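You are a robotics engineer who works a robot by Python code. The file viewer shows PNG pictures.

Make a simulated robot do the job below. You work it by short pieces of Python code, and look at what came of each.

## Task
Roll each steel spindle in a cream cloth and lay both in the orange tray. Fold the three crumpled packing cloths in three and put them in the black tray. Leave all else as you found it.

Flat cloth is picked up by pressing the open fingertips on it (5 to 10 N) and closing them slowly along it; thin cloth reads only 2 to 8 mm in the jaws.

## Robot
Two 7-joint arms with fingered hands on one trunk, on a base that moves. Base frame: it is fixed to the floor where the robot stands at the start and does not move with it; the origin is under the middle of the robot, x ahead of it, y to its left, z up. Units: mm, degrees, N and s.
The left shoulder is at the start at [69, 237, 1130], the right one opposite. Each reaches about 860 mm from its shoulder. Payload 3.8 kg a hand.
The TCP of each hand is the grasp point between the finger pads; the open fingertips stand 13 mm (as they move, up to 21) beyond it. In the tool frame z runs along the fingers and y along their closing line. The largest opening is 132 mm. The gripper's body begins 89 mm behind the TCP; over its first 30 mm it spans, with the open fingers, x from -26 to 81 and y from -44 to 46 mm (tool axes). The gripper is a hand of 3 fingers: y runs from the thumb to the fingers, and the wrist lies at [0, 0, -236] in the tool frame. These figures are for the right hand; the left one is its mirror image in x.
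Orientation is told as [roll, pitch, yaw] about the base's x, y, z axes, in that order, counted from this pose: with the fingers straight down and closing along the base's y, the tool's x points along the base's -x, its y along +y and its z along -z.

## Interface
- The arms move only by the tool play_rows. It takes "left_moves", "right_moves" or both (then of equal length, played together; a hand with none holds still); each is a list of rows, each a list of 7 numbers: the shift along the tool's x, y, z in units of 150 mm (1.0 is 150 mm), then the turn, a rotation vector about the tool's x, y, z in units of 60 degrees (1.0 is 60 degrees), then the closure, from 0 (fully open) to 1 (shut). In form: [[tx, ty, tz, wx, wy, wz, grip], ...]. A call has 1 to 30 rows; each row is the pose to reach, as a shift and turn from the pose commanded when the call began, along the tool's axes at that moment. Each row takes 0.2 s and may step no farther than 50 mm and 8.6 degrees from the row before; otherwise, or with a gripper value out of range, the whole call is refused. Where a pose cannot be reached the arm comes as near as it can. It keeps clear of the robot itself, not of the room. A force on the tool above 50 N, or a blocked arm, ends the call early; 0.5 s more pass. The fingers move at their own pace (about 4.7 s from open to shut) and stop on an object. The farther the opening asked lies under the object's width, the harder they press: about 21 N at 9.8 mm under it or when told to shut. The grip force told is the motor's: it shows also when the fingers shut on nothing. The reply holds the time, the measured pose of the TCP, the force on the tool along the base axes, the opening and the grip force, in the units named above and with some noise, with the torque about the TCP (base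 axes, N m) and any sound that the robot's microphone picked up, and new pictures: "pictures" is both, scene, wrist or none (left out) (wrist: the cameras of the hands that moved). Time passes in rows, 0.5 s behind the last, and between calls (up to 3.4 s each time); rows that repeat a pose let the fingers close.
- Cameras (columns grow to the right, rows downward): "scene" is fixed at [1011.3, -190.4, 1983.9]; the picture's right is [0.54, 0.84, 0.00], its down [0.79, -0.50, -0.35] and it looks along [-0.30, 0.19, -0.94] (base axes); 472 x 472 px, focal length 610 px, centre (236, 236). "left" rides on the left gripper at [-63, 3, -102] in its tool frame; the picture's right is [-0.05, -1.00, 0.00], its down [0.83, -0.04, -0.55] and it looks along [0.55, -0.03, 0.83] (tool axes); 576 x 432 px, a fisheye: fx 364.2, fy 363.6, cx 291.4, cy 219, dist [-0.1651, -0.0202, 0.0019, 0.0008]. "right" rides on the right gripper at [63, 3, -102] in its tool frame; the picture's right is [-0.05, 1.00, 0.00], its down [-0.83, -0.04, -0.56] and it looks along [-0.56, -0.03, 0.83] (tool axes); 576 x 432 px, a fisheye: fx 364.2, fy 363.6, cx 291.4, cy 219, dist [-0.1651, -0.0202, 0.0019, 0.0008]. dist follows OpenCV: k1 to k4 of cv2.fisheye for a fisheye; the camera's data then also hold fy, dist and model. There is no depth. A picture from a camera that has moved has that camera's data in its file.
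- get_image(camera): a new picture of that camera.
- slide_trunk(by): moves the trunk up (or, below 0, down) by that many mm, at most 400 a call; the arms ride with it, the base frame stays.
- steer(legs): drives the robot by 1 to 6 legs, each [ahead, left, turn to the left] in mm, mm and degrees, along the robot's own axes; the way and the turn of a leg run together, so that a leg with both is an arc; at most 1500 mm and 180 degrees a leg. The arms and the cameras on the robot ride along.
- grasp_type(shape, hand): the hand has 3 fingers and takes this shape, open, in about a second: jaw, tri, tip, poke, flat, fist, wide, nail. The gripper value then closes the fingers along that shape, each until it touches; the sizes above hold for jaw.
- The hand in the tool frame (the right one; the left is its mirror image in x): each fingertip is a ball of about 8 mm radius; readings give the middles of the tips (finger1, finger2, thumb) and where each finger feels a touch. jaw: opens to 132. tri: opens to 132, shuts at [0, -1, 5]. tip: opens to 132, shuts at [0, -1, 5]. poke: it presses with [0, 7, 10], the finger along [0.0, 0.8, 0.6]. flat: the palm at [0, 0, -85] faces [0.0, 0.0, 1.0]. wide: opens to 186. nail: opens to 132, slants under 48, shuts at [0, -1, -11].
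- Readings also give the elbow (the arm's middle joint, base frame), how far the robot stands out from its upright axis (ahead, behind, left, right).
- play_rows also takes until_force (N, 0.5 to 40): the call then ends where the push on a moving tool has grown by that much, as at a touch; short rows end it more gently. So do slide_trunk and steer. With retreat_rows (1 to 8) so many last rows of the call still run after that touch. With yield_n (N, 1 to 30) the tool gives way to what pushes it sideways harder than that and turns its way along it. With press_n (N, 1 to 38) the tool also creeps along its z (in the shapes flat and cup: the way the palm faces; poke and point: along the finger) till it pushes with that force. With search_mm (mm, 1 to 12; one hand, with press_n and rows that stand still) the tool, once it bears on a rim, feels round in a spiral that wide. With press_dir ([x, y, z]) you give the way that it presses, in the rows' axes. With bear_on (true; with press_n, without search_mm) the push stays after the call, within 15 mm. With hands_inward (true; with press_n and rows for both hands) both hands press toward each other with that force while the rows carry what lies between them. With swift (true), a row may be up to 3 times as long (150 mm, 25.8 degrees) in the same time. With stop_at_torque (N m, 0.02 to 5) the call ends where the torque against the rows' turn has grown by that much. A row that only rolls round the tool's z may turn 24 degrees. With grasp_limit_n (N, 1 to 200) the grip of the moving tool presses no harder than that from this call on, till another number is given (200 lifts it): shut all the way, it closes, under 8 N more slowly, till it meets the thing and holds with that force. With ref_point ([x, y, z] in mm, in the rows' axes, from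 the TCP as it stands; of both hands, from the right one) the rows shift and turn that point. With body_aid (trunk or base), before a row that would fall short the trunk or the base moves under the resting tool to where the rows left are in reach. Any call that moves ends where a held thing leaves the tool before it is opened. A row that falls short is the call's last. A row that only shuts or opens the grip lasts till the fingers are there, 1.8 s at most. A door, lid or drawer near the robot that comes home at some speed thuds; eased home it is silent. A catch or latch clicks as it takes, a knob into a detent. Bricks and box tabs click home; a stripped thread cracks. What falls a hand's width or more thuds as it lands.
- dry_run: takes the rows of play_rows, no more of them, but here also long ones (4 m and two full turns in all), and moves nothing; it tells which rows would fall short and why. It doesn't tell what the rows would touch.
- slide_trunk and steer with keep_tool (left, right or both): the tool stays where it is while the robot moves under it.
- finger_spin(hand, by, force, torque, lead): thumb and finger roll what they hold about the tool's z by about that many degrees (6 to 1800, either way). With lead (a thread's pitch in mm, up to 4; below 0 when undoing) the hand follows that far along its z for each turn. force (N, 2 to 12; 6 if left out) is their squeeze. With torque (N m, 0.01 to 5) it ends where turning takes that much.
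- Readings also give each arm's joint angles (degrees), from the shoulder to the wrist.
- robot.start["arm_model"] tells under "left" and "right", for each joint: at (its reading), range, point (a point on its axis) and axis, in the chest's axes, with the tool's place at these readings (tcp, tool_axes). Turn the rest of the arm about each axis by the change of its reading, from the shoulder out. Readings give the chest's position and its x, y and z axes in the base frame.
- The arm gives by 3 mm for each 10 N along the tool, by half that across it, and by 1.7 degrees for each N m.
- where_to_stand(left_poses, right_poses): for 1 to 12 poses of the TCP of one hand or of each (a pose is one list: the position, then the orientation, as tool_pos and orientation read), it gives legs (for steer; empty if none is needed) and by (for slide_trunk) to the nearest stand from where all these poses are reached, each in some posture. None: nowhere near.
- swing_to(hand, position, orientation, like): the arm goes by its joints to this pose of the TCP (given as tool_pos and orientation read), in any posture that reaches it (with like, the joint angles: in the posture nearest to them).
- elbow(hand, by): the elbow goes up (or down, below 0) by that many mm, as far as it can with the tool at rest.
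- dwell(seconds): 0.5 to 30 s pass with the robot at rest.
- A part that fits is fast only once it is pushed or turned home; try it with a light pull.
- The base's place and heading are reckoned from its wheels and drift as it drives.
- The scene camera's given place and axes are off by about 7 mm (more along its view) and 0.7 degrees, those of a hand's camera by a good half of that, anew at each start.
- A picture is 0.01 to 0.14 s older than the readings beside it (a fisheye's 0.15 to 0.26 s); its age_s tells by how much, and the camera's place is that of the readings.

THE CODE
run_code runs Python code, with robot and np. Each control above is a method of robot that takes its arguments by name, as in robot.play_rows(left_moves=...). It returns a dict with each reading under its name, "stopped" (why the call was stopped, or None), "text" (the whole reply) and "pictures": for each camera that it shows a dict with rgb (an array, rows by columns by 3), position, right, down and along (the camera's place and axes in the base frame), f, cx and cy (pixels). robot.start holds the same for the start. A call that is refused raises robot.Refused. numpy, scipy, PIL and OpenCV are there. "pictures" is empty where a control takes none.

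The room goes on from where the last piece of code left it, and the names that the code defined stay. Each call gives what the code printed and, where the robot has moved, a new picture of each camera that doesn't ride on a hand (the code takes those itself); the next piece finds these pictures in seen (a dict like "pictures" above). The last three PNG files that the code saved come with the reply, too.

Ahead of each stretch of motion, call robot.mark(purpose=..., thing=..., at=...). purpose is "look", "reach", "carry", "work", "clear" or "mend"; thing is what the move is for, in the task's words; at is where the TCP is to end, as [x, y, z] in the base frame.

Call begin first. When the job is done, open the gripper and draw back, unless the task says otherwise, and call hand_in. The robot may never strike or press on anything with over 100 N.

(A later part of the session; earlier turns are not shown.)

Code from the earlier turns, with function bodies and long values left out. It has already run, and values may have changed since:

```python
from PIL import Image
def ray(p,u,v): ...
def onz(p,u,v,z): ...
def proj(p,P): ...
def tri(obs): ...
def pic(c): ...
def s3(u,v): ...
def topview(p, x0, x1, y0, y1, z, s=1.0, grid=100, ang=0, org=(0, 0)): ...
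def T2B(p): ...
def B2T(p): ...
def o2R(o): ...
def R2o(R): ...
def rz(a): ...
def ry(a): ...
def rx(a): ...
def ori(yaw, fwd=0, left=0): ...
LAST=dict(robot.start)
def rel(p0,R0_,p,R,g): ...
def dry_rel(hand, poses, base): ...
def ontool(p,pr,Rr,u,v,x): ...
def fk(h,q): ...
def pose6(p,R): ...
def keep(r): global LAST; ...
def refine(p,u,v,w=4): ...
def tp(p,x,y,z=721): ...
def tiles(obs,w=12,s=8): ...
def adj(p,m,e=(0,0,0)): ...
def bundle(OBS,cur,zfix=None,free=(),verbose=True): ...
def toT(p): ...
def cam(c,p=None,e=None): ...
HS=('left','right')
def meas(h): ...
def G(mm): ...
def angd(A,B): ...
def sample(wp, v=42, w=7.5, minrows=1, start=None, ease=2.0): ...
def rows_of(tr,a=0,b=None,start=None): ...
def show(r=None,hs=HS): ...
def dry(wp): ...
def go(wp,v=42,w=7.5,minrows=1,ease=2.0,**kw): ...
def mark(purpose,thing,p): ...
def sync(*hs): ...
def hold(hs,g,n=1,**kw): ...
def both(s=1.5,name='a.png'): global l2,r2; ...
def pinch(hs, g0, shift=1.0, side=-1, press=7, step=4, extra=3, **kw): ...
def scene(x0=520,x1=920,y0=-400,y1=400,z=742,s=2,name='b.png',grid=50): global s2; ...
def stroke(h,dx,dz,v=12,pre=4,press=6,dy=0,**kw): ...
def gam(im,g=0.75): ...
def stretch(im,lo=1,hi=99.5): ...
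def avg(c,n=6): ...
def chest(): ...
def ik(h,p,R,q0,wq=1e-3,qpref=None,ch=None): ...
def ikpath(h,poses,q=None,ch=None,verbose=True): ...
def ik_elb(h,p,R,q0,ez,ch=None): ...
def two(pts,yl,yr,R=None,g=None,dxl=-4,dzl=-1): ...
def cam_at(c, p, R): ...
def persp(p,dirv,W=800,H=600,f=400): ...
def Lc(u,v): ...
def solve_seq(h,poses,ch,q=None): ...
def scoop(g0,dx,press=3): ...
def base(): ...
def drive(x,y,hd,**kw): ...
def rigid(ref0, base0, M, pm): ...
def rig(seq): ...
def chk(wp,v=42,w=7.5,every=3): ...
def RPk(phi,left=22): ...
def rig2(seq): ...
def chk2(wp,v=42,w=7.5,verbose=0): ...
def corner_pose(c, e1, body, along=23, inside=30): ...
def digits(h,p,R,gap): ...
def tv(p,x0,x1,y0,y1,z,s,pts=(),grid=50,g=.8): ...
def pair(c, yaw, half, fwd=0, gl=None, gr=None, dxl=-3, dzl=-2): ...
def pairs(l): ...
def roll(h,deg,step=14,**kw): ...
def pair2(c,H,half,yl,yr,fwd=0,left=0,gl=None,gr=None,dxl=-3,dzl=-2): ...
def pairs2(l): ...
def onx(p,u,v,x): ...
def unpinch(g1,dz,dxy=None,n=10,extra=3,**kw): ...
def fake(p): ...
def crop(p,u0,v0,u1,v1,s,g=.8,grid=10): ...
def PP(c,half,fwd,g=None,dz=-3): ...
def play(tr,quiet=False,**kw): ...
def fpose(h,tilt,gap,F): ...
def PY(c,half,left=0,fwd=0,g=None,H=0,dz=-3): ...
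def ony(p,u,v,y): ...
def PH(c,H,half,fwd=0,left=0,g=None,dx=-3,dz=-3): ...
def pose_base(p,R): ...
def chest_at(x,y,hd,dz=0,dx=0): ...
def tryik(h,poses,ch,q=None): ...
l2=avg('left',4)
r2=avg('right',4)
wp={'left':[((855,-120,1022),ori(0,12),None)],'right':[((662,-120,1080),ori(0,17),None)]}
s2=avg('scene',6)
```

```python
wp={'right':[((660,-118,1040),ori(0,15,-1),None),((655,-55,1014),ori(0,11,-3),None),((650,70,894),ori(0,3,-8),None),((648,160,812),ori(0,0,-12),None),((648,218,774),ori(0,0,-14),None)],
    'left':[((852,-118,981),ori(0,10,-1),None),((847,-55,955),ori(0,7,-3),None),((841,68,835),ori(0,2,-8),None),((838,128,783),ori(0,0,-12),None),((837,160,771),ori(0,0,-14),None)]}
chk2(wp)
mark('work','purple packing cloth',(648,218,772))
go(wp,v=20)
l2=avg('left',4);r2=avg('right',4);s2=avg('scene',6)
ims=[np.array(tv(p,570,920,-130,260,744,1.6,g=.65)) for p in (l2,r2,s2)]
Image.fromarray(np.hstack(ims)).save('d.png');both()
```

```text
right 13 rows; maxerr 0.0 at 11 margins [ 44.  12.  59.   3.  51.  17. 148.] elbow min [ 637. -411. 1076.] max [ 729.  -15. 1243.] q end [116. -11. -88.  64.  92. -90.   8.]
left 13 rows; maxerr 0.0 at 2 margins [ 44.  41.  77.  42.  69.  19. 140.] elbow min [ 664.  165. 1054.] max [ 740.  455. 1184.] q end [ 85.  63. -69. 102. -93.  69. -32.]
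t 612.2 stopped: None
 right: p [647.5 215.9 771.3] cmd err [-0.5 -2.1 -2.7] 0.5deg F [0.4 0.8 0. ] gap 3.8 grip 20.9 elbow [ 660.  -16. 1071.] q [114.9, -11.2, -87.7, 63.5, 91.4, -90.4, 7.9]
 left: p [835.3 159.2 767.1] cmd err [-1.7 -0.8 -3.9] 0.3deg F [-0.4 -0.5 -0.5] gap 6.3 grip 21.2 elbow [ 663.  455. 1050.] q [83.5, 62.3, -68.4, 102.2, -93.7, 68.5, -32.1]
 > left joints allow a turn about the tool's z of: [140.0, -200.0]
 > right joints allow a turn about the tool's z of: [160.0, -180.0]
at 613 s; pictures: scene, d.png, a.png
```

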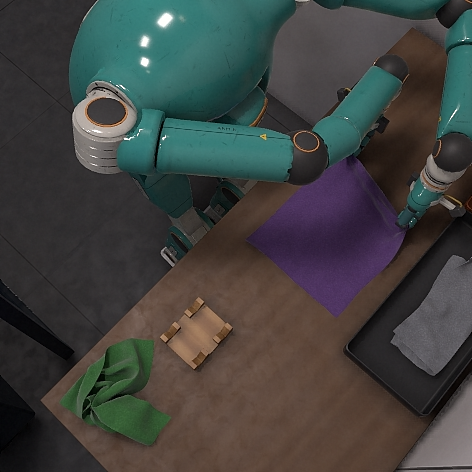

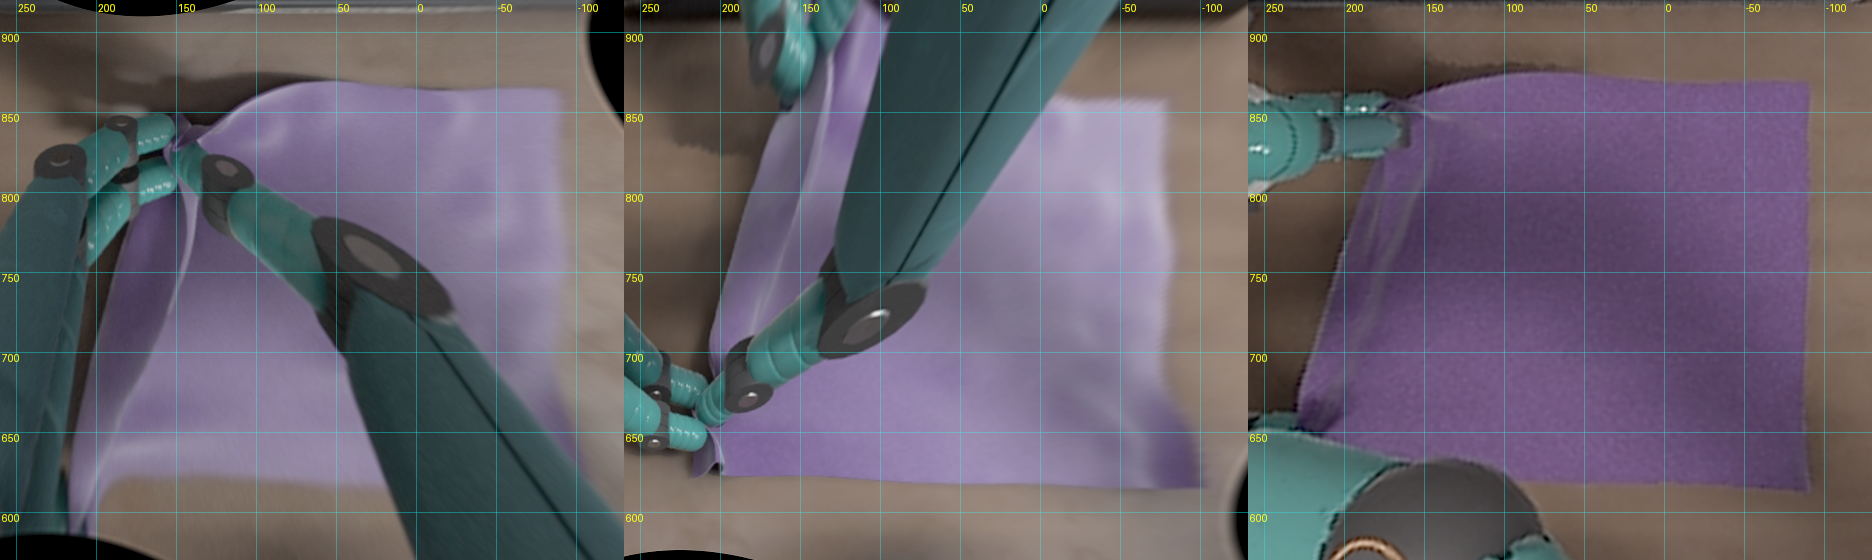

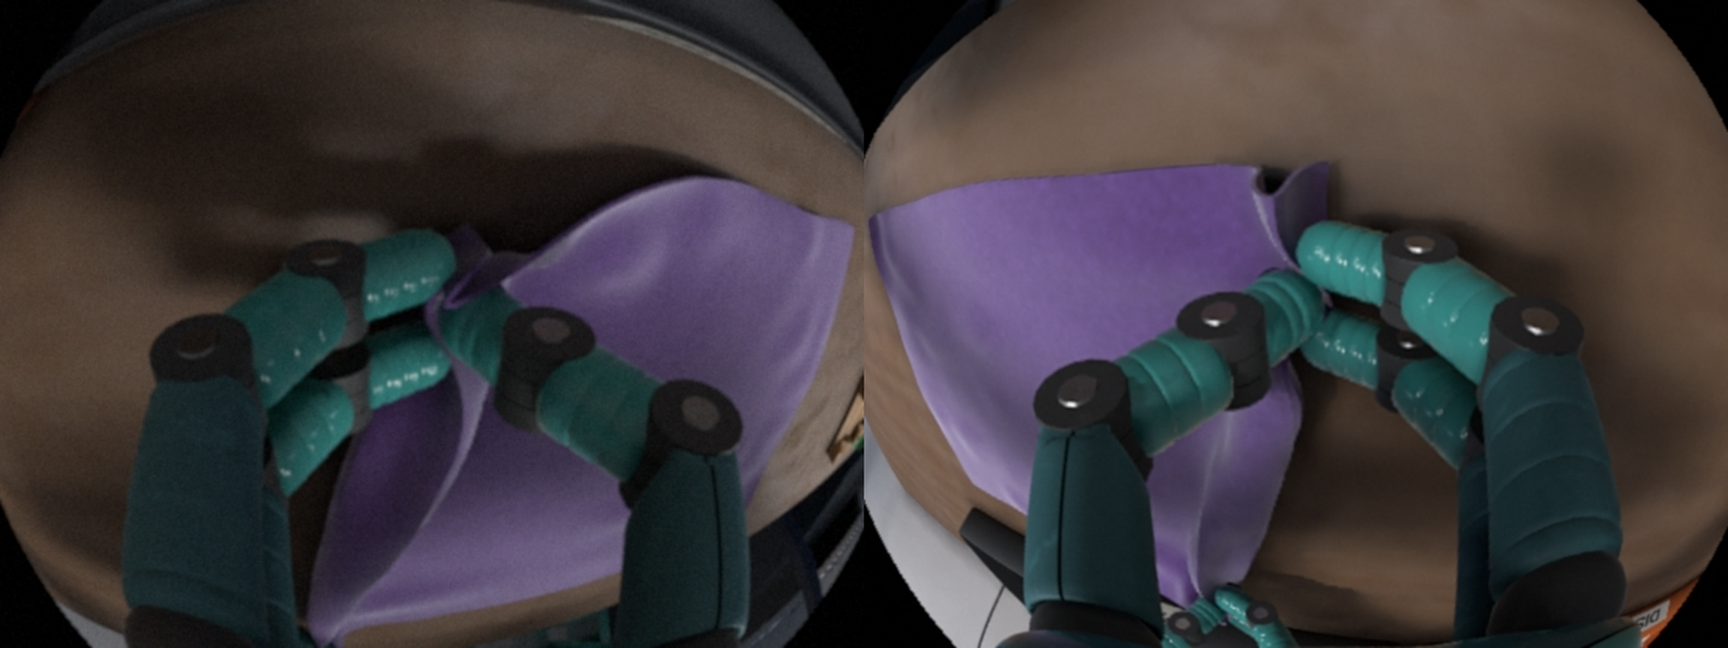

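```python
mark('clear','purple packing cloth',(648,235,800))
R=ori(0,0,-12)
go({'right':[((648,224,759),R,None)],'left':[((836,166,756),R,None)]},v=8,quiet=True)
hold(HS,None,3,press_n=3);sync()
def fp(F,R,gap): return (F-R@np.array([0,gap/2+8,4.5]),R,G(gap))
tr={};D={'left':52,'right':30}
for h in HS:
    p,_=meas(h);g0=LAST[h+'_finger_gap'];F=p+R@np.array([0,max(g0-3,0)/2+8,4.5]);n=9
    tr[h]=[fp(F+[0,D[h]*i/n,0],R,g0+(45-g0)*i/n) for i in range(1,n+1)]
play(tr,press_n=3);sync()
l2=avg('left',4);r2=avg('right',4);s2=avg('scene',6)
ims=[np.array(tv(p,570,920,-110,290,744,1.55,g=.65)) for p in (l2,r2,s2)]
Image.fromarray(np.hstack(ims)).save('d.png');both()
```

```text
t 615.3 stopped: None
 left: p [834.3 165.4 752.1] cmd err [-1.7 -0.6 -3.9] 0.3deg F [-1.2  0.2  1.9] gap 5.6 grip 21.0 elbow [ 663.  453. 1045.] q [82.9, 61.6, -69.7, 101.7, -96.0, 68.6, -31.6]
 right: p [647.4 222.3 755.6] cmd err [-0.6 -1.7 -3.4] 0.2deg F [ 0.8 -0.2  1.7] gap 3.8 grip 20.9 elbow [ 660.  -18. 1062.] q [113.0, -11.4, -88.5, 63.4, 89.4, -87.4, 8.0]
 > left joints allow a turn about the tool's z of: [140.0, -200.0]
 > right joints allow a turn about the tool's z of: [160.0, -180.0]
t 617.6 stopped: None
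 left: p [834.3 195.4 758.2] cmd err [ 0.  -1.3  1.7] 0.3deg F [-0.6 -1.8  5.4] gap 48.6 grip 0.2 elbow [ 650.  470. 1053.] q [81.8, 65.6, -68.7, 102.1, -93.9, 69.0, -35.2]
 right: p [647.8 230.1 762. ] cmd err [ 0.4 -0.6  1.8] 0.4deg F [ 0.6 -0.6  6.9] gap 49.3 grip 0.0 elbow [ 655.  -12. 1064.] q [113.7, -12.6, -87.6, 61.3, 89.7, -88.0, 7.0]
 > left_touch: [[-9.6, 35.5, 15.3], -, -]
 > right_touch: [-, [-13.5, 36.7, 13.8], -]
 > left joints allow a turn about the tool's z of: [130.0, -210.0]
 > right joints allow a turn about the tool's z of: [160.0, -170.0]
at 618 s; pictures: scene, d.png, a.png
```

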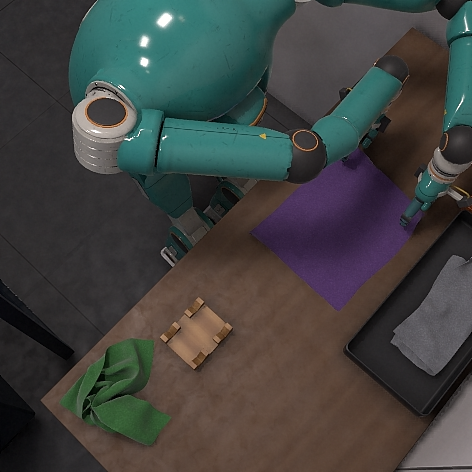

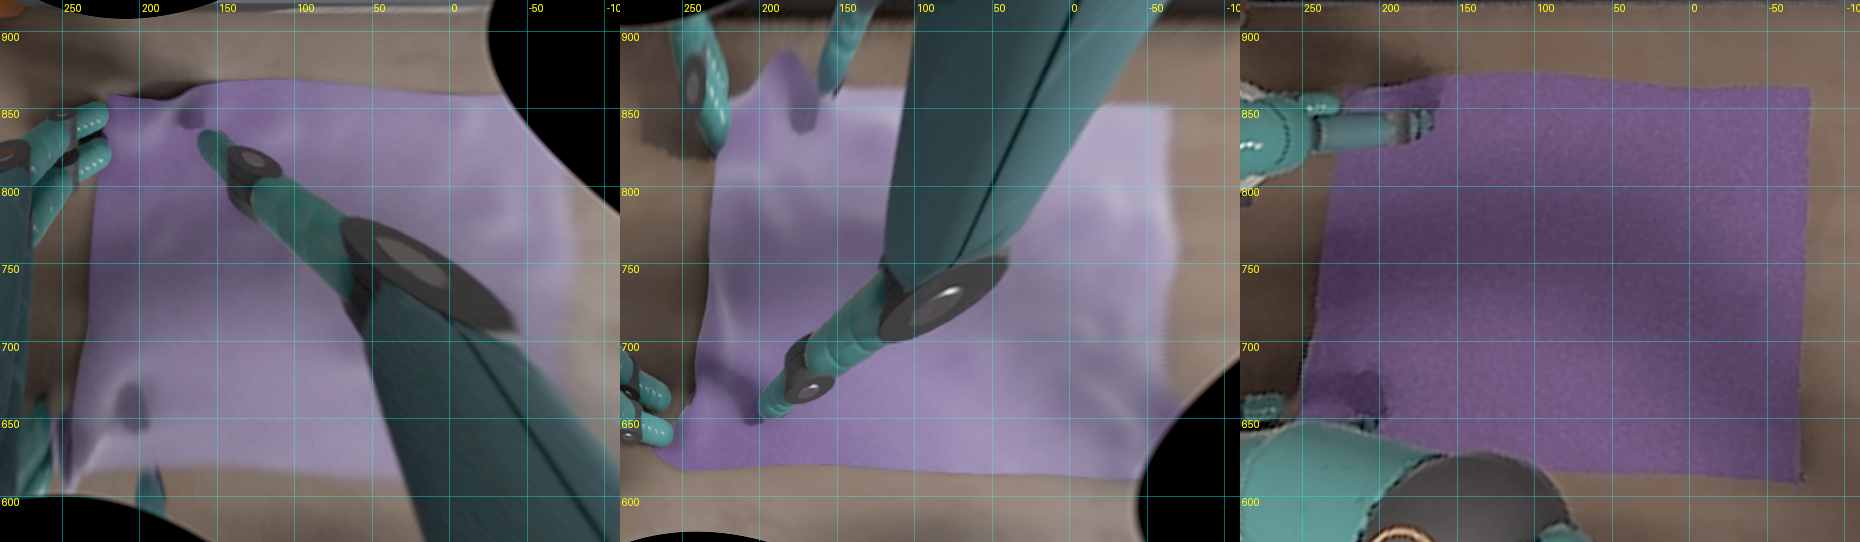

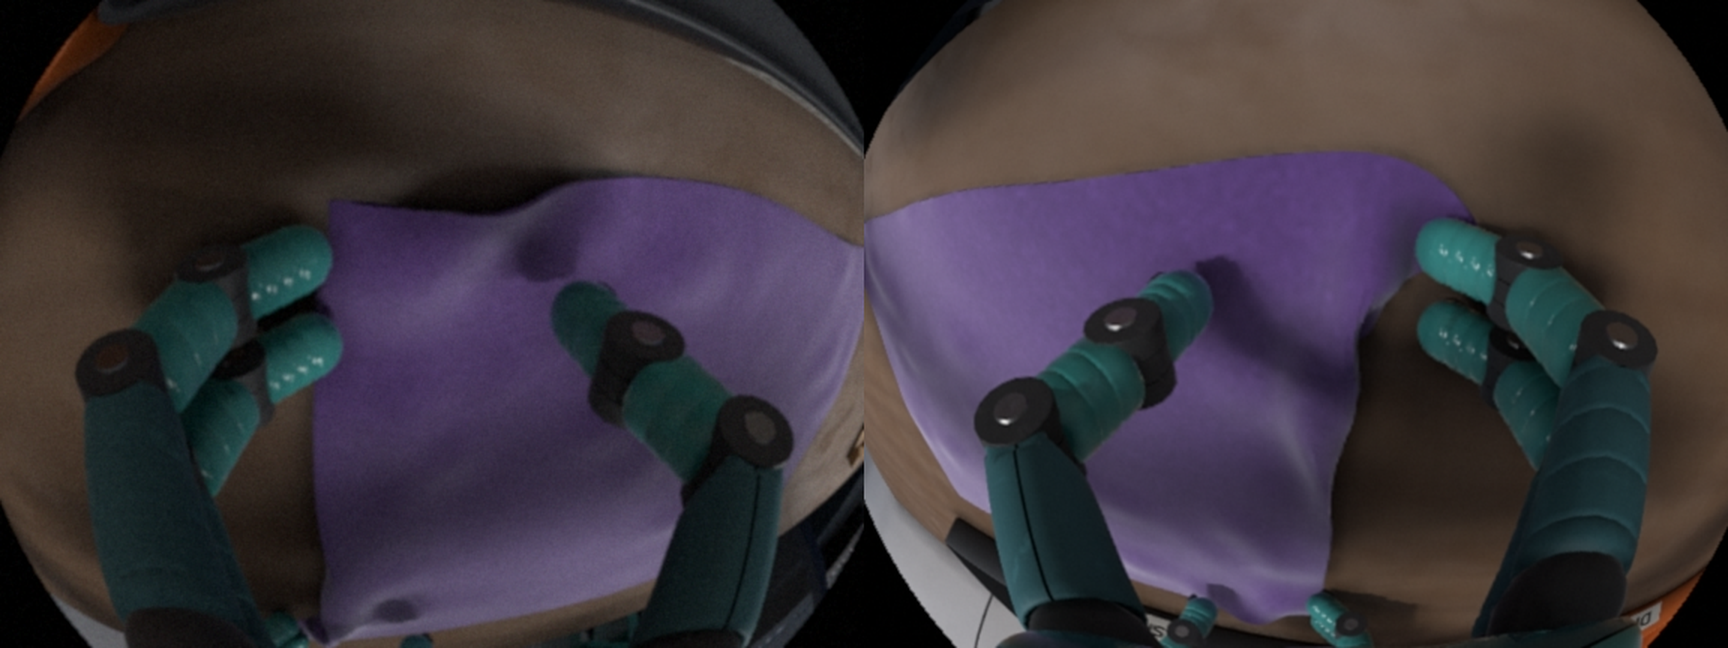

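```python
mark('reach','purple packing cloth',(832,35,810))
wp={'left':[((834,192,790),ori(0,0,-8),G(42)),((833,130,835),ori(0,0,-2),G(42))],'right':[((648,226,793),ori(0,0,-8),G(42)),((648,135,838),ori(0,0,-2),G(42))]}
go(wp,v=30)
l2=avg('left',4);r2=avg('right',4);s2=avg('scene',6)
ims=[np.array(tv(p,580,900,-110,290,742,2.3,g=.65)) for p in (l2,r2)]
Image.fromarray(np.hstack(ims)).save('d.png');both();tv(s2,580,900,-110,290,742,2.3,g=.65).save('b.png')
```

```text
t 619.3 stopped: None
 left: p [832.8 131.5 833.4] cmd err [-0.2  1.5 -1.6] 0.2deg F [-0.1 -0.7 -0.5] gap 40.9 grip 0.1 elbow [ 701.  407. 1084.] q [95.8, 55.4, -69.7, 102.8, -94.0, 85.7, -21.0]
 right: p [648.  136.  836.6] cmd err [ 0.   1.  -1.4] 0.6deg F [0.  0.5 0.3] gap 42.3 grip 0.1 elbow [ 724. -141. 1109.] q [114.4, 14.7, -81.4, 102.1, 88.8, -85.4, 20.3]
 > left joints allow a turn about the tool's z of: [150.0, -190.0]
 > right joints allow a turn about the tool's z of: [150.0, -190.0]
at 619 s; pictures: scene, d.png, a.png, b.png
```

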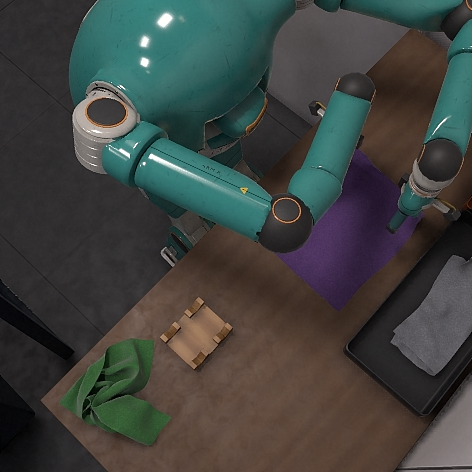

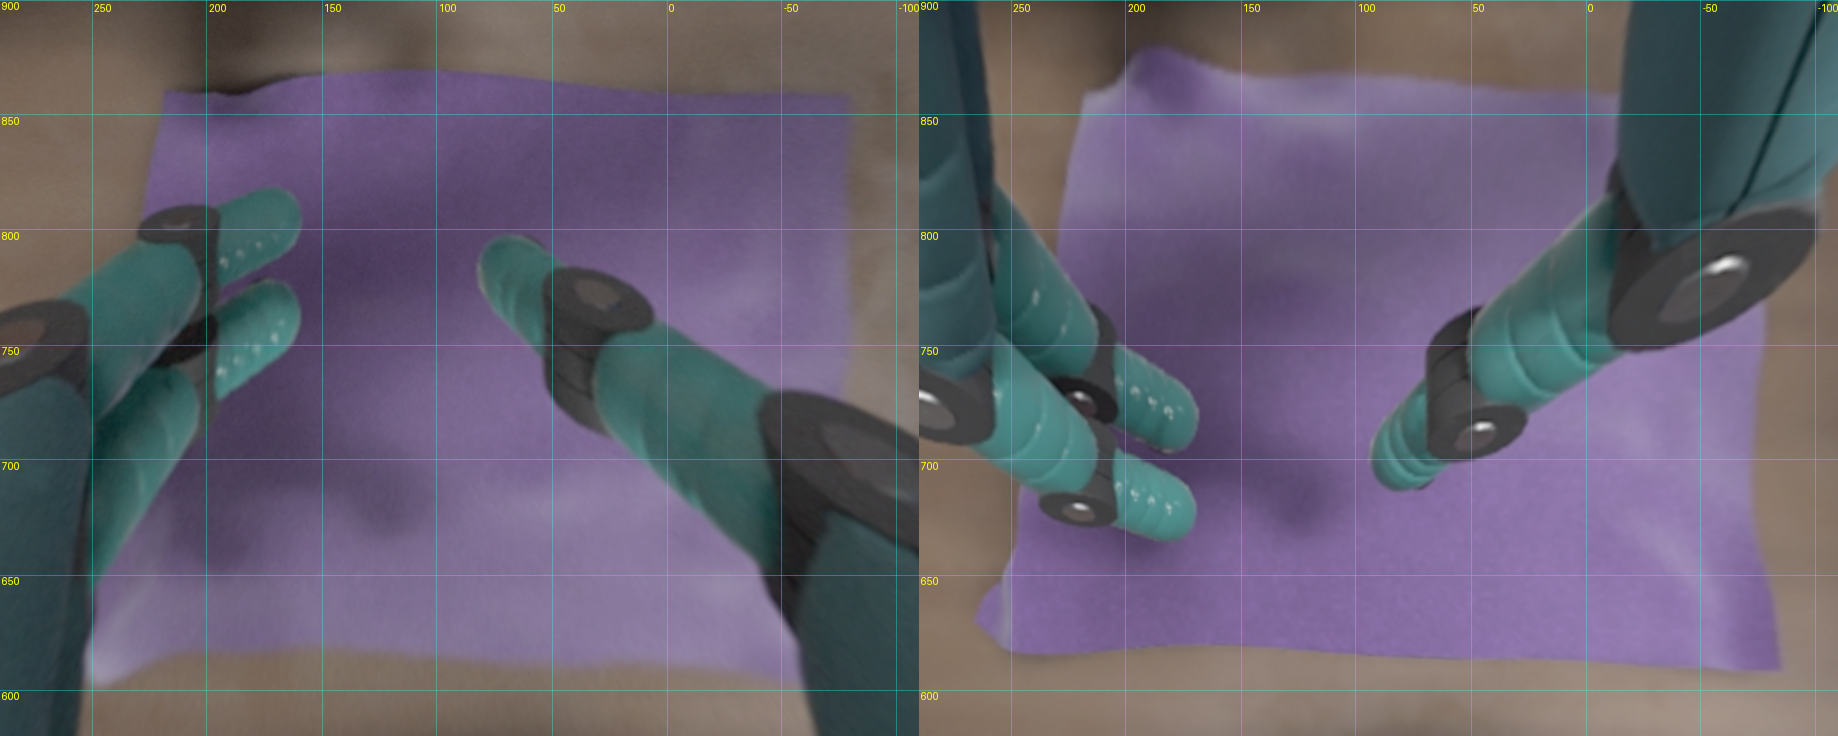

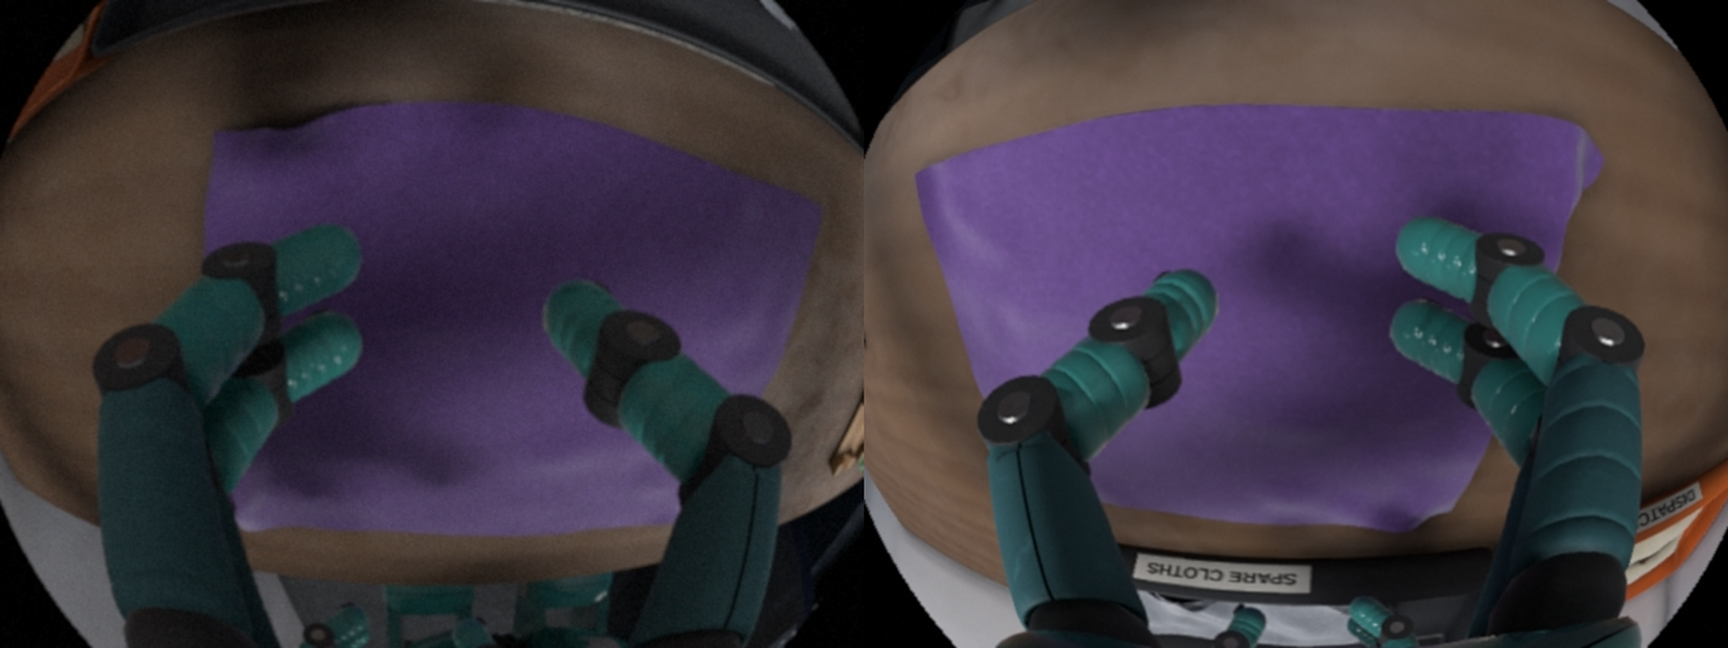

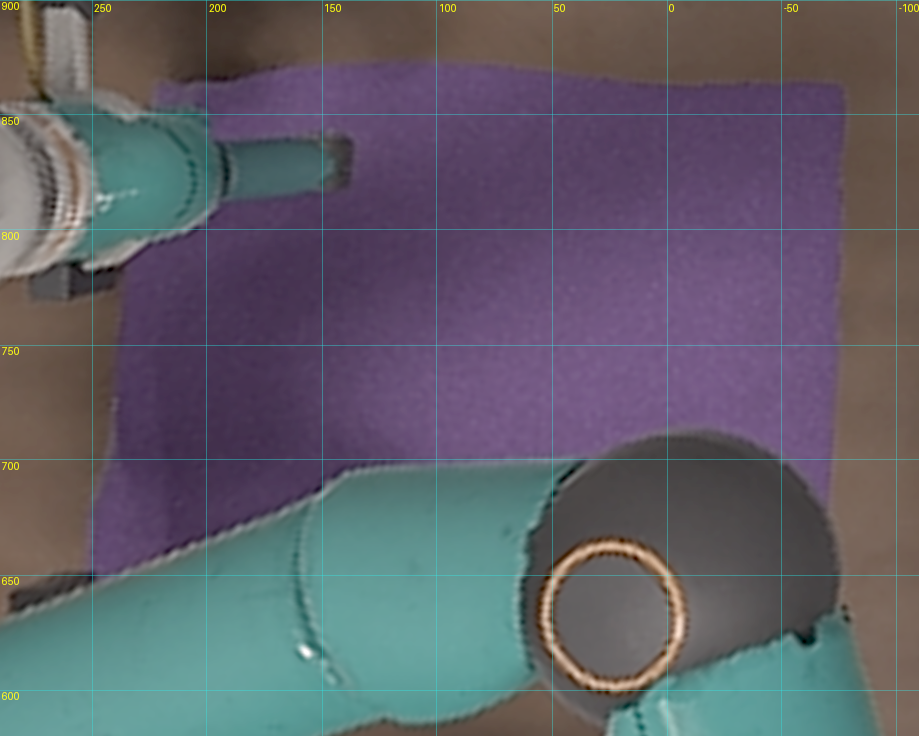

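```python
l2=avg('left',16);r2=avg('right',12);s2=avg('scene',16)
Image.fromarray(np.hstack([np.array(stretch(Image.fromarray(crop(l2,120,60,280,200,7,g=.6,grid=20))))])).save('a.png')
Image.fromarray(np.hstack([np.array(stretch(Image.fromarray(crop(r2,340,250,470,370,7,g=.7,grid=20)))),np.array(stretch(Image.fromarray(crop(r2,420,60,520,180,7,g=.7,grid=20))))])).save('b.png')
stretch(Image.fromarray(crop(s2,340,135,440,260,8,g=.6,grid=20))).save('c.png')
```

```text
at 619 s; pictures: a.png, b.png, c.png
```

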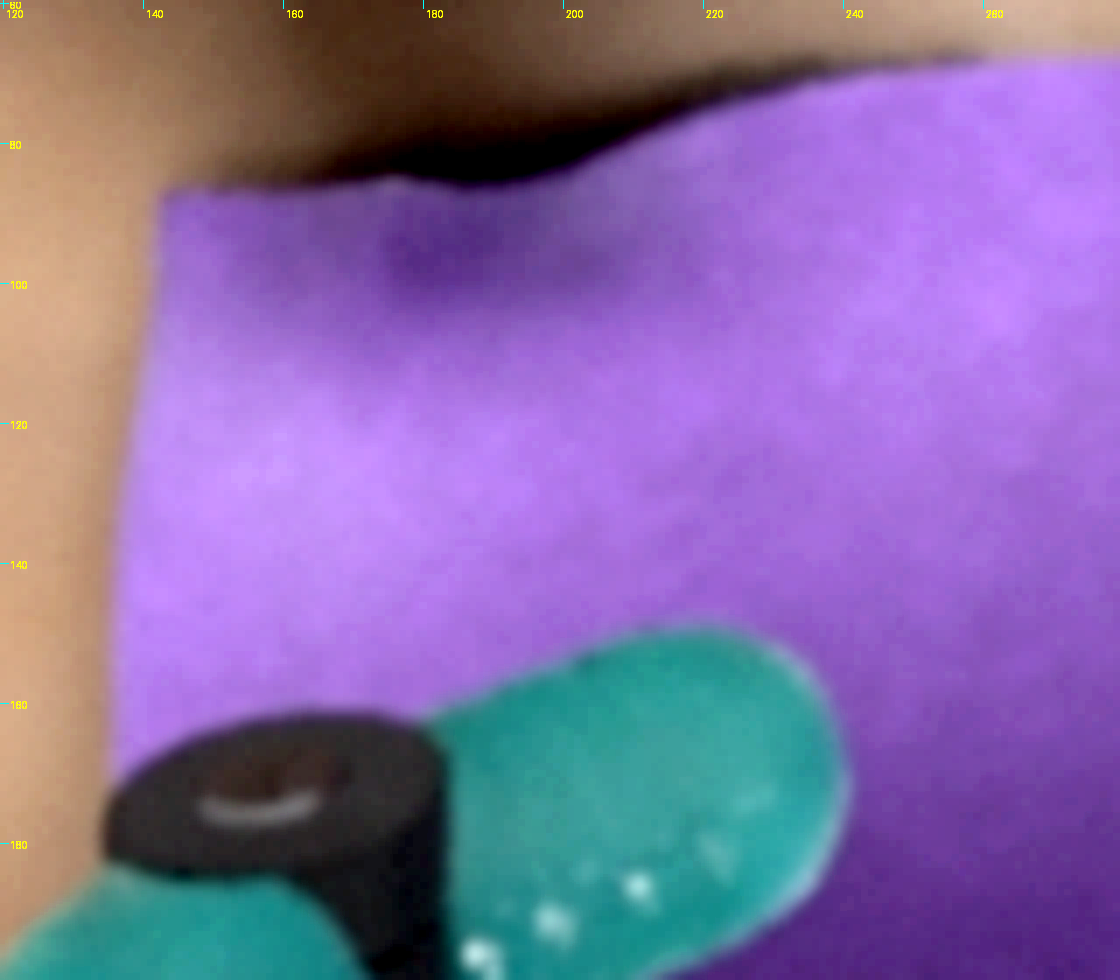

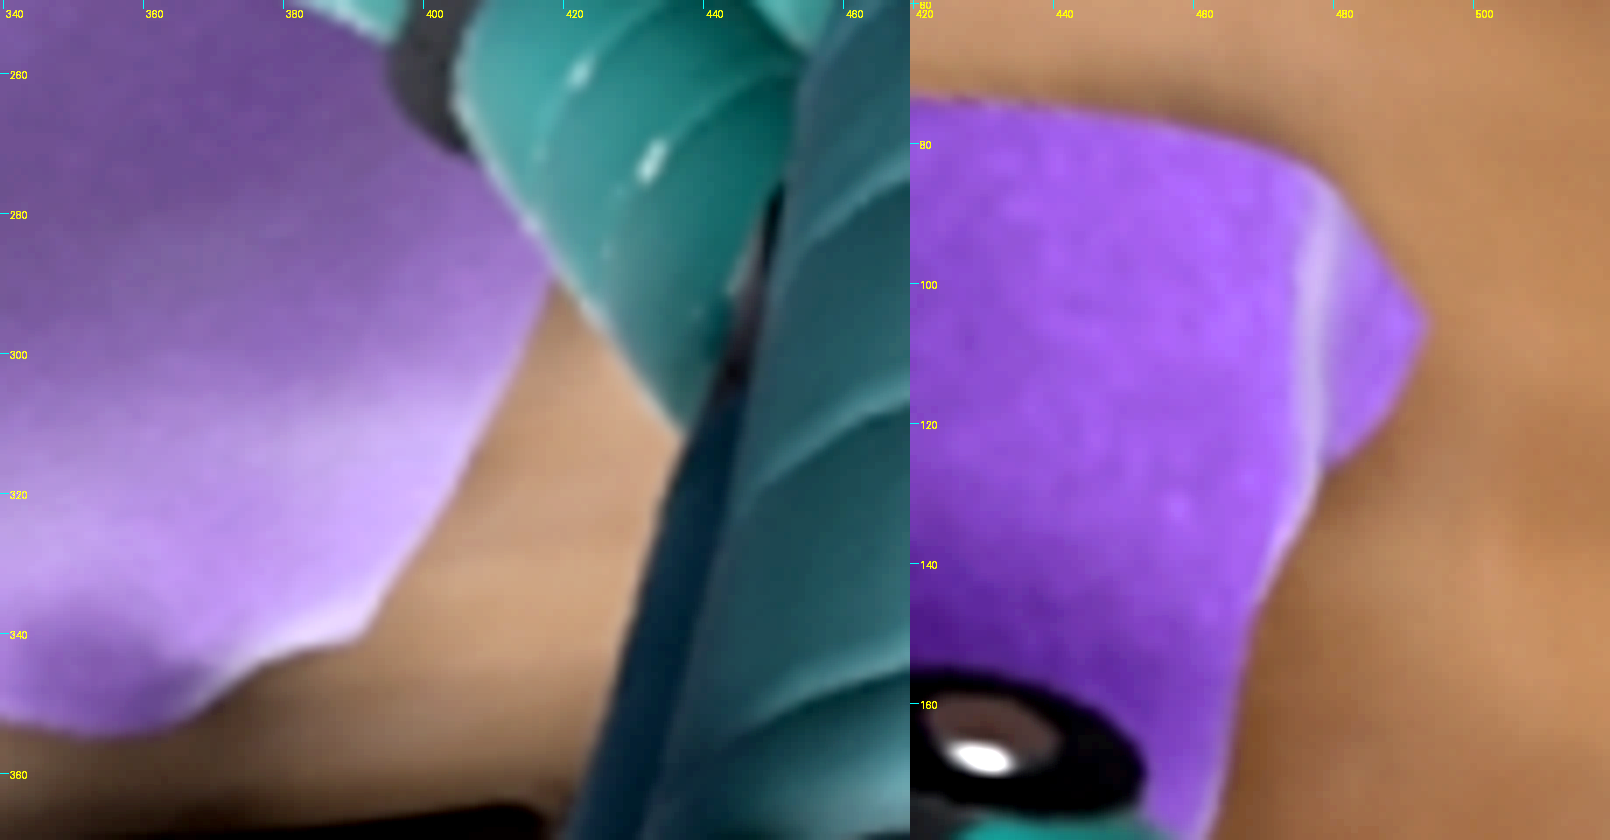

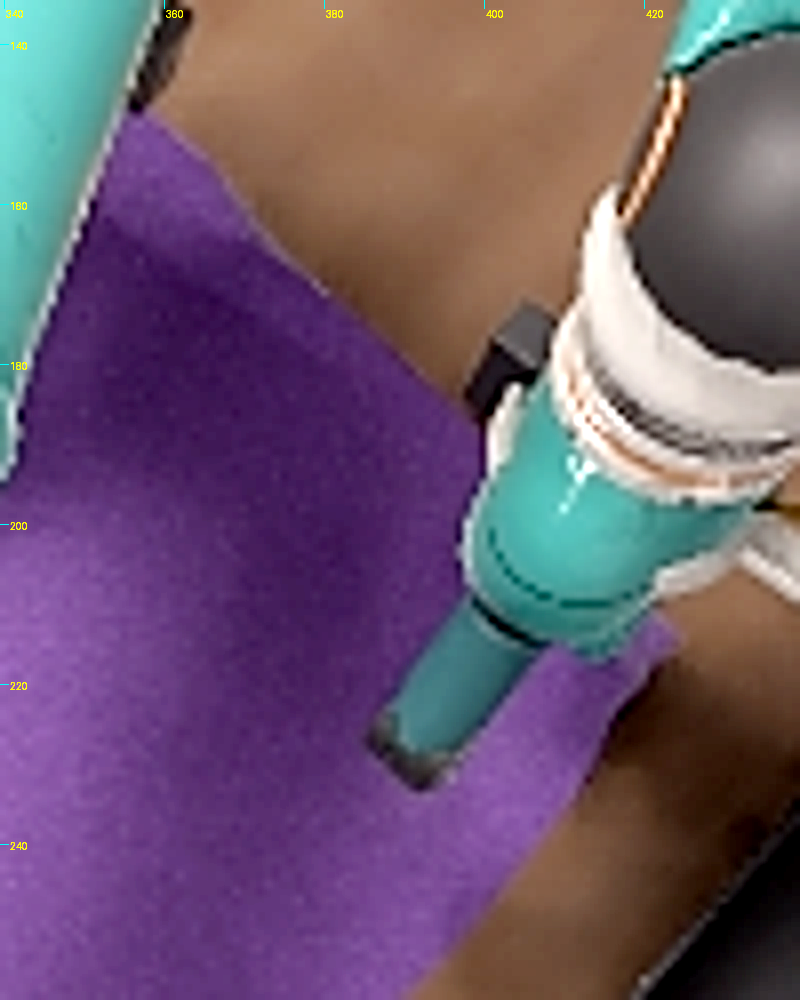

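```python
sA=avg('scene',6); lA=avg('left',4); rA=avg('right',4)
tv(sA,520,1150,-640,640,742,1.1).save('a.png')
Image.fromarray(np.hstack([lA['rgb'],rA['rgb']])).resize((int(1152*1.4),int(432*1.4)),Image.LANCZOS).save('b.png')
tv(sA,560,920,-150,320,742,2.4).save('c.png')
```

```text
at 619 s; pictures: a.png, b.png, c.png
```

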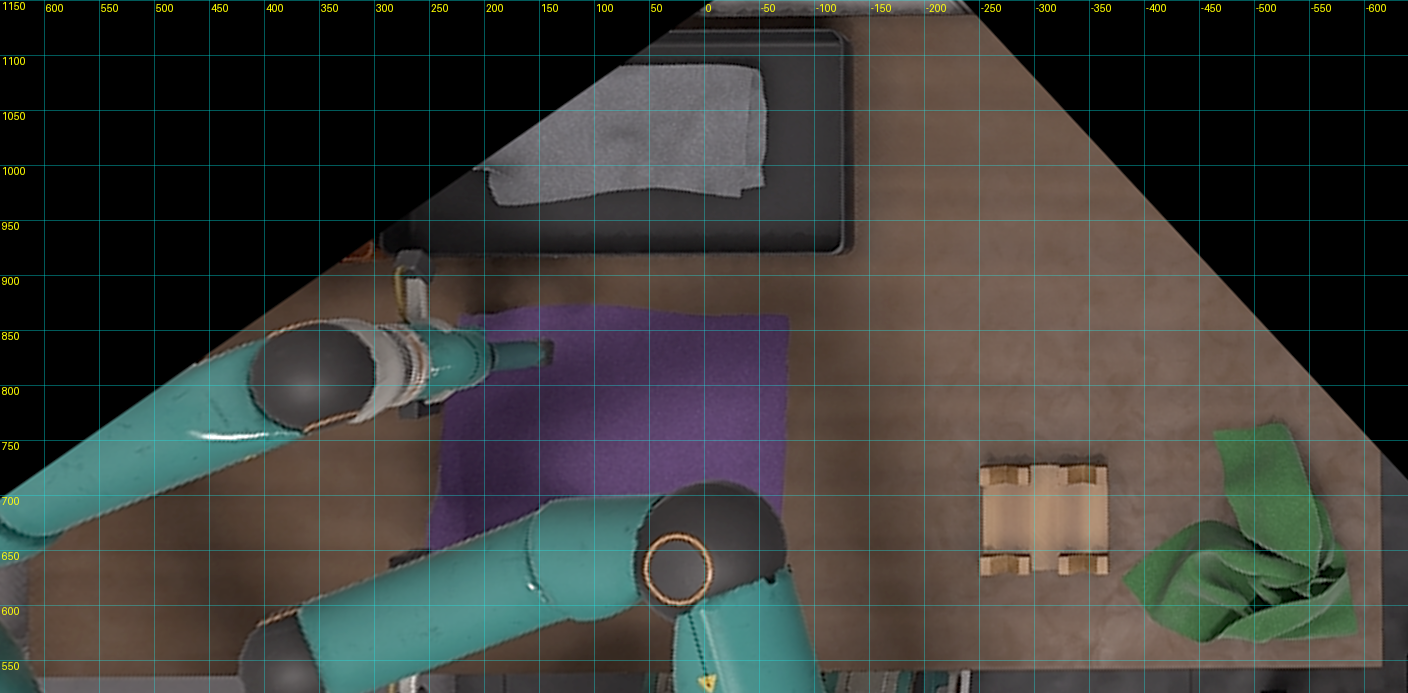

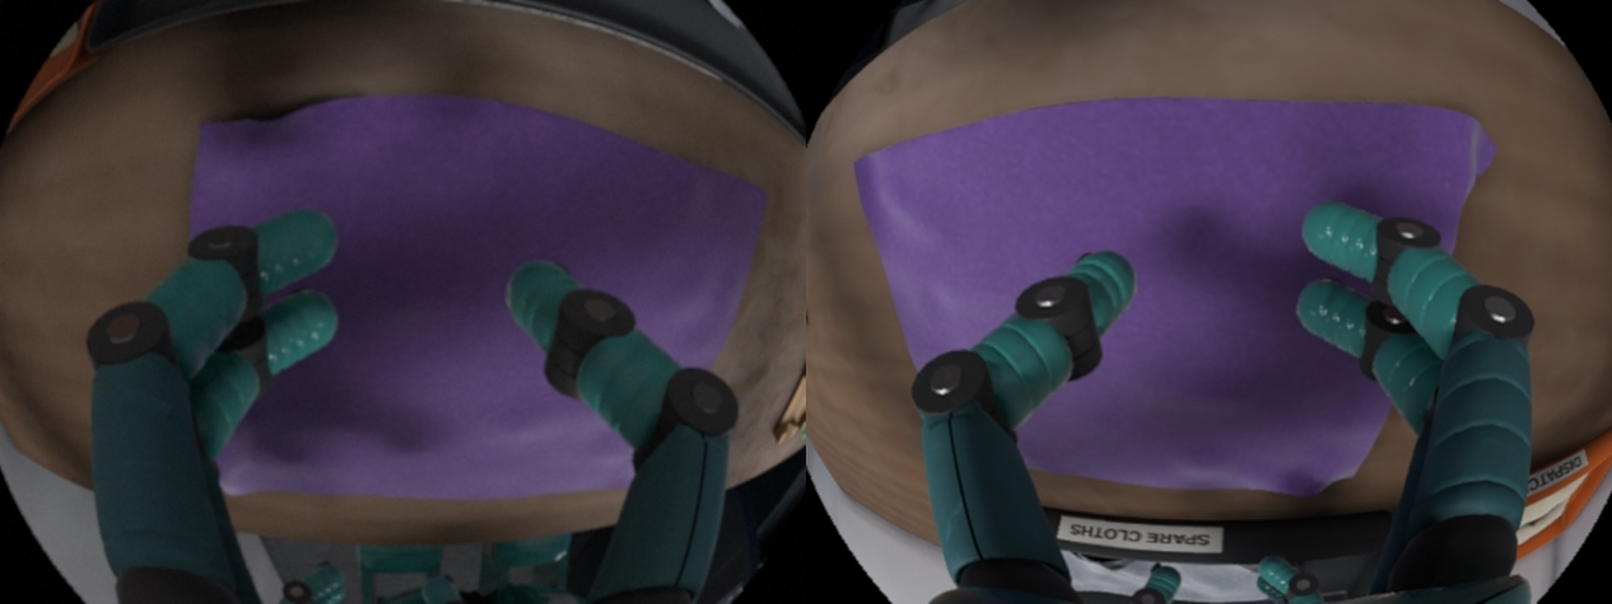

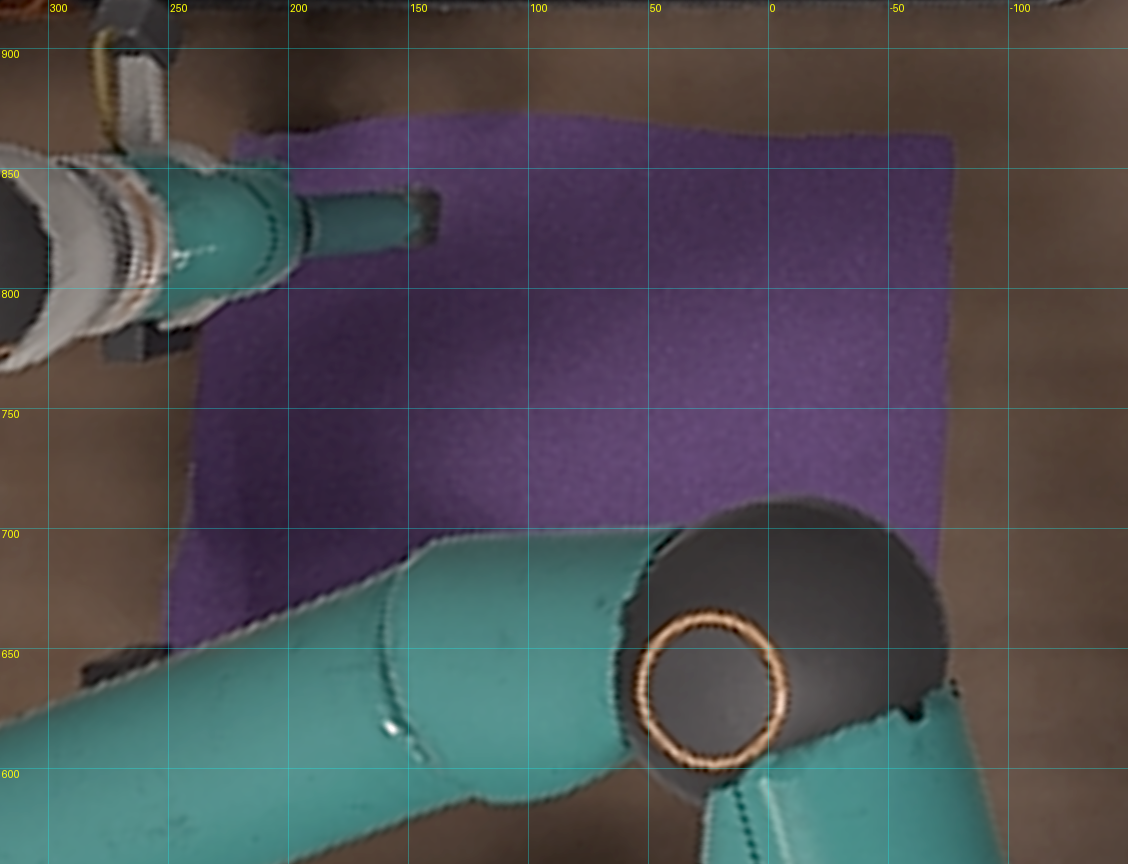

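```python
R1=ori(0,0,1)
mark('reach','purple packing cloth',(830,36,754))
wp={'left':[((830,42,778),R1,G(42)),((830,36,755),R1,G(42))],
    'right':[((646,47,782),R1,G(42)),((646,41,759),R1,G(42))]}
go(wp,v=[36,14])
r=hold(HS,None,3,press_n=7)
r=pinch(HS,42,shift=0.95,side=-1)
both()
```

```text
t 621.0 stopped: None
 left: p [829.8  36.2 752.8] cmd err [-0.2  0.2 -2.2] 0.4deg F [-0.2 -0.6 -0.4] gap 40.9 grip 0.1 elbow [ 727.  310. 1035.] q [94.8, 35.8, -76.1, 89.2, -102.6, 83.0, -15.1]
 right: p [646.5  41.4 758.3] cmd err [ 0.5  0.4 -0.7] 0.8deg F [-0.2  0.5  0.6] gap 42.3 grip 0.0 elbow [ 729. -240. 1061.] q [102.8, 29.4, -89.3, 118.2, 75.0, -78.1, 21.5]
 > left joints allow a turn about the tool's z of: [150.0, -200.0]
 > right joints allow a turn about the tool's z of: [160.0, -200.0]
t 622.0 stopped: None
 left: p [830.3  36.8 751.1] cmd err [ 0.3  0.8 -3.9] 0.4deg F [0.4 0.1 8.4] gap 42.0 grip 0.0 elbow [ 727.  311. 1034.] q [94.6, 35.7, -76.2, 89.0, -102.8, 82.7, -15.2]
 right: p [646.1  41.9 754.8] cmd err [ 0.1  0.9 -4.2] 0.5deg F [0.8 0.2 8. ] gap 43.0 grip 0.1 elbow [ 729. -240. 1058.] q [102.3, 29.3, -89.6, 117.9, 74.5, -77.8, 21.4]
 > left_touch: [-, -, [1.6, -33.0, 15.1]]
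 > left joints allow a turn about the tool's z of: [150.0, -200.0]
 > right joints allow a turn about the tool's z of: [170.0, -200.0]
t 625.2 stopped: None
 left: p [830.   17.7 748.8] cmd err [-0.3  0.8 -2.3] 0.1deg F [-0.3  1.3  5.5] gap 10.8 grip 21.3 elbow [ 729.  292. 1032.] q [95.4, 32.5, -76.5, 86.3, -103.1, 82.9, -14.6]
 right: p [646.9  23.6 752.5] cmd err [ 0.7  1.6 -2.3] 0.1deg F [0.4 2.1 7.9] gap 6.3 grip 21.8 elbow [ 727. -259. 1059.] q [101.5, 32.5, -90.1, 120.7, 73.4, -77.3, 20.9]
 > left joints allow a turn about the tool's z of: [150.0, -210.0]
 > right joints allow a turn about the tool's z of: [170.0, -200.0]
at 625 s; pictures: scene, a.png
```

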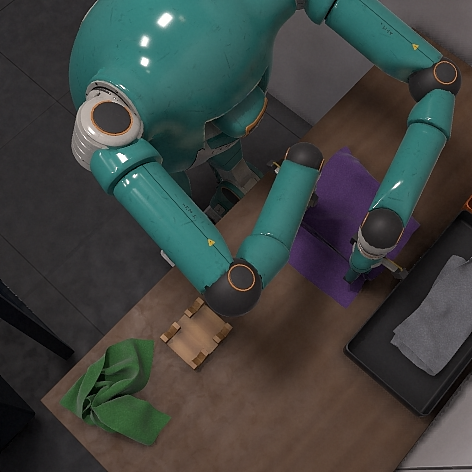

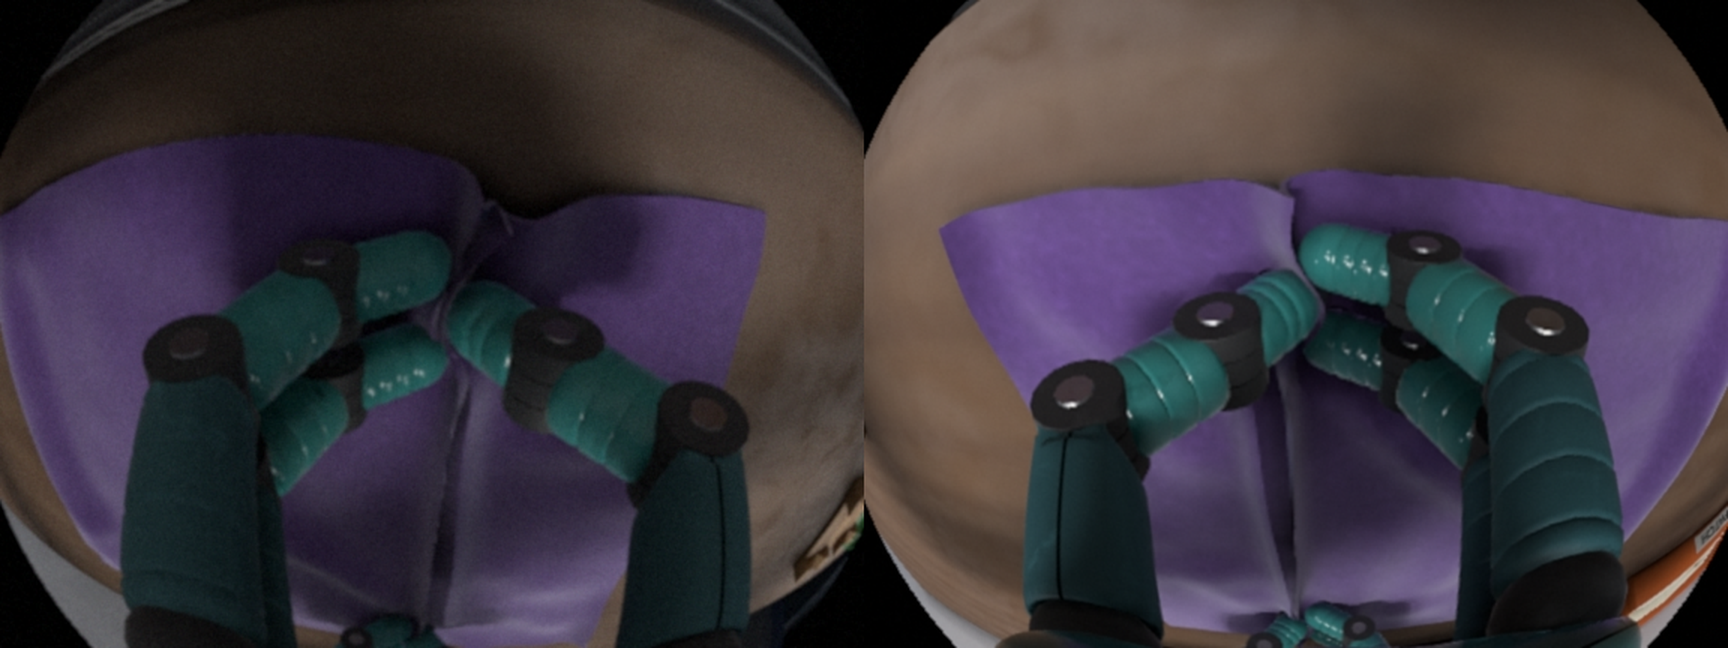

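```python
lift=[PY((740,20,790),93,0,0,1.0),PY((740,-20,900),93,0,5),PY((740,-100,1005),93,0,10)]
sweep=[PY((740,-92,968),93,-4,10),PY((740,-40,905),93,-14,8),PY((740,50,828),93,-24,4),PY((740,130,785),93,-30,0),PY((740,175,773),93,-30,0)]
o=chk2(pairs2(lift+sweep),v=30)
```

```text
left 24 rows; maxerr 0.0 at 21 margins [ 47.  45.  71.  37.  62.  16. 123.] elbow min [ 616.  189. 1022.] max [ 741.  496. 1175.] q end [ 70.  68. -56. 101. -82.  60. -49.]
right 24 rows; maxerr 0.0 at 22 margins [ 47.   6.  55.   2.  55.  13. 145.] elbow min [ 637. -393. 1065.] max [ 730.    7. 1226.] q end [ 116.  -17.  -92.   54.   95. -102.    4.]
at 625 s; pictures: none, as the robot has not moved
```

```python
lift=[PY((741,20,790),93,0,0,1.0),PY((750,-20,900),93,0,4),PY((757,-100,1005),93,0,6)]
sweep=[PY((757,-92,968),93,-4,6),PY((757,-40,905),93,-14,5),PY((757,50,828),93,-24,3),PY((757,130,785),93,-30,0),PY((757,175,773),93,-30,0)]
o=chk2(pairs2(lift+sweep),v=30)
mark('work','purple packing cloth',(847,-100,1002))
r=go(pairs2(lift),v=[18,32,28])
both()
```

```text
left 24 rows; maxerr 0.0 at 11 margins [ 47.  43.  71.  42.  62.  15. 121.] elbow min [ 624.  179. 1017.] max [ 741.  487. 1174.] q end [ 70.  66. -55.  97. -82.  62. -51.]
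right 24 rows; maxerr 0.0 at 22 margins [ 49.   6.  55.   7.  54.  12. 150.] elbow min [ 636. -396. 1064.] max [ 731.    8. 1218.] q end [ 116.  -17.  -92.   50.   95. -103.    0.]
t 628.1 stopped: None
 left: p [ 848.1 -100.6  998.8] cmd err [ 1.1 -0.6 -3.2] 0.3deg F [-0.8 -0.3 -1. ] gap 10.1 grip 21.3 elbow [ 727.  174. 1174.] q [123.1, 19.1, -66.0, 66.9, -90.7, 100.0, -14.7]
 right: p [ 663.5 -101.3 1002.8] cmd err [-0.5 -1.3 -2.2] 0.2deg F [0.1 0.4 0.2] gap 4.5 grip 21.6 elbow [ 658. -399. 1217.] q [120.5, 66.3, -63.6, 137.2, 109.7, -92.6, 8.8]
 > left joints allow a turn about the tool's z of: [150.0, -190.0]
 > right joints allow a turn about the tool's z of: [170.0, -180.0]
at 628 s; pictures: scene, a.png
```

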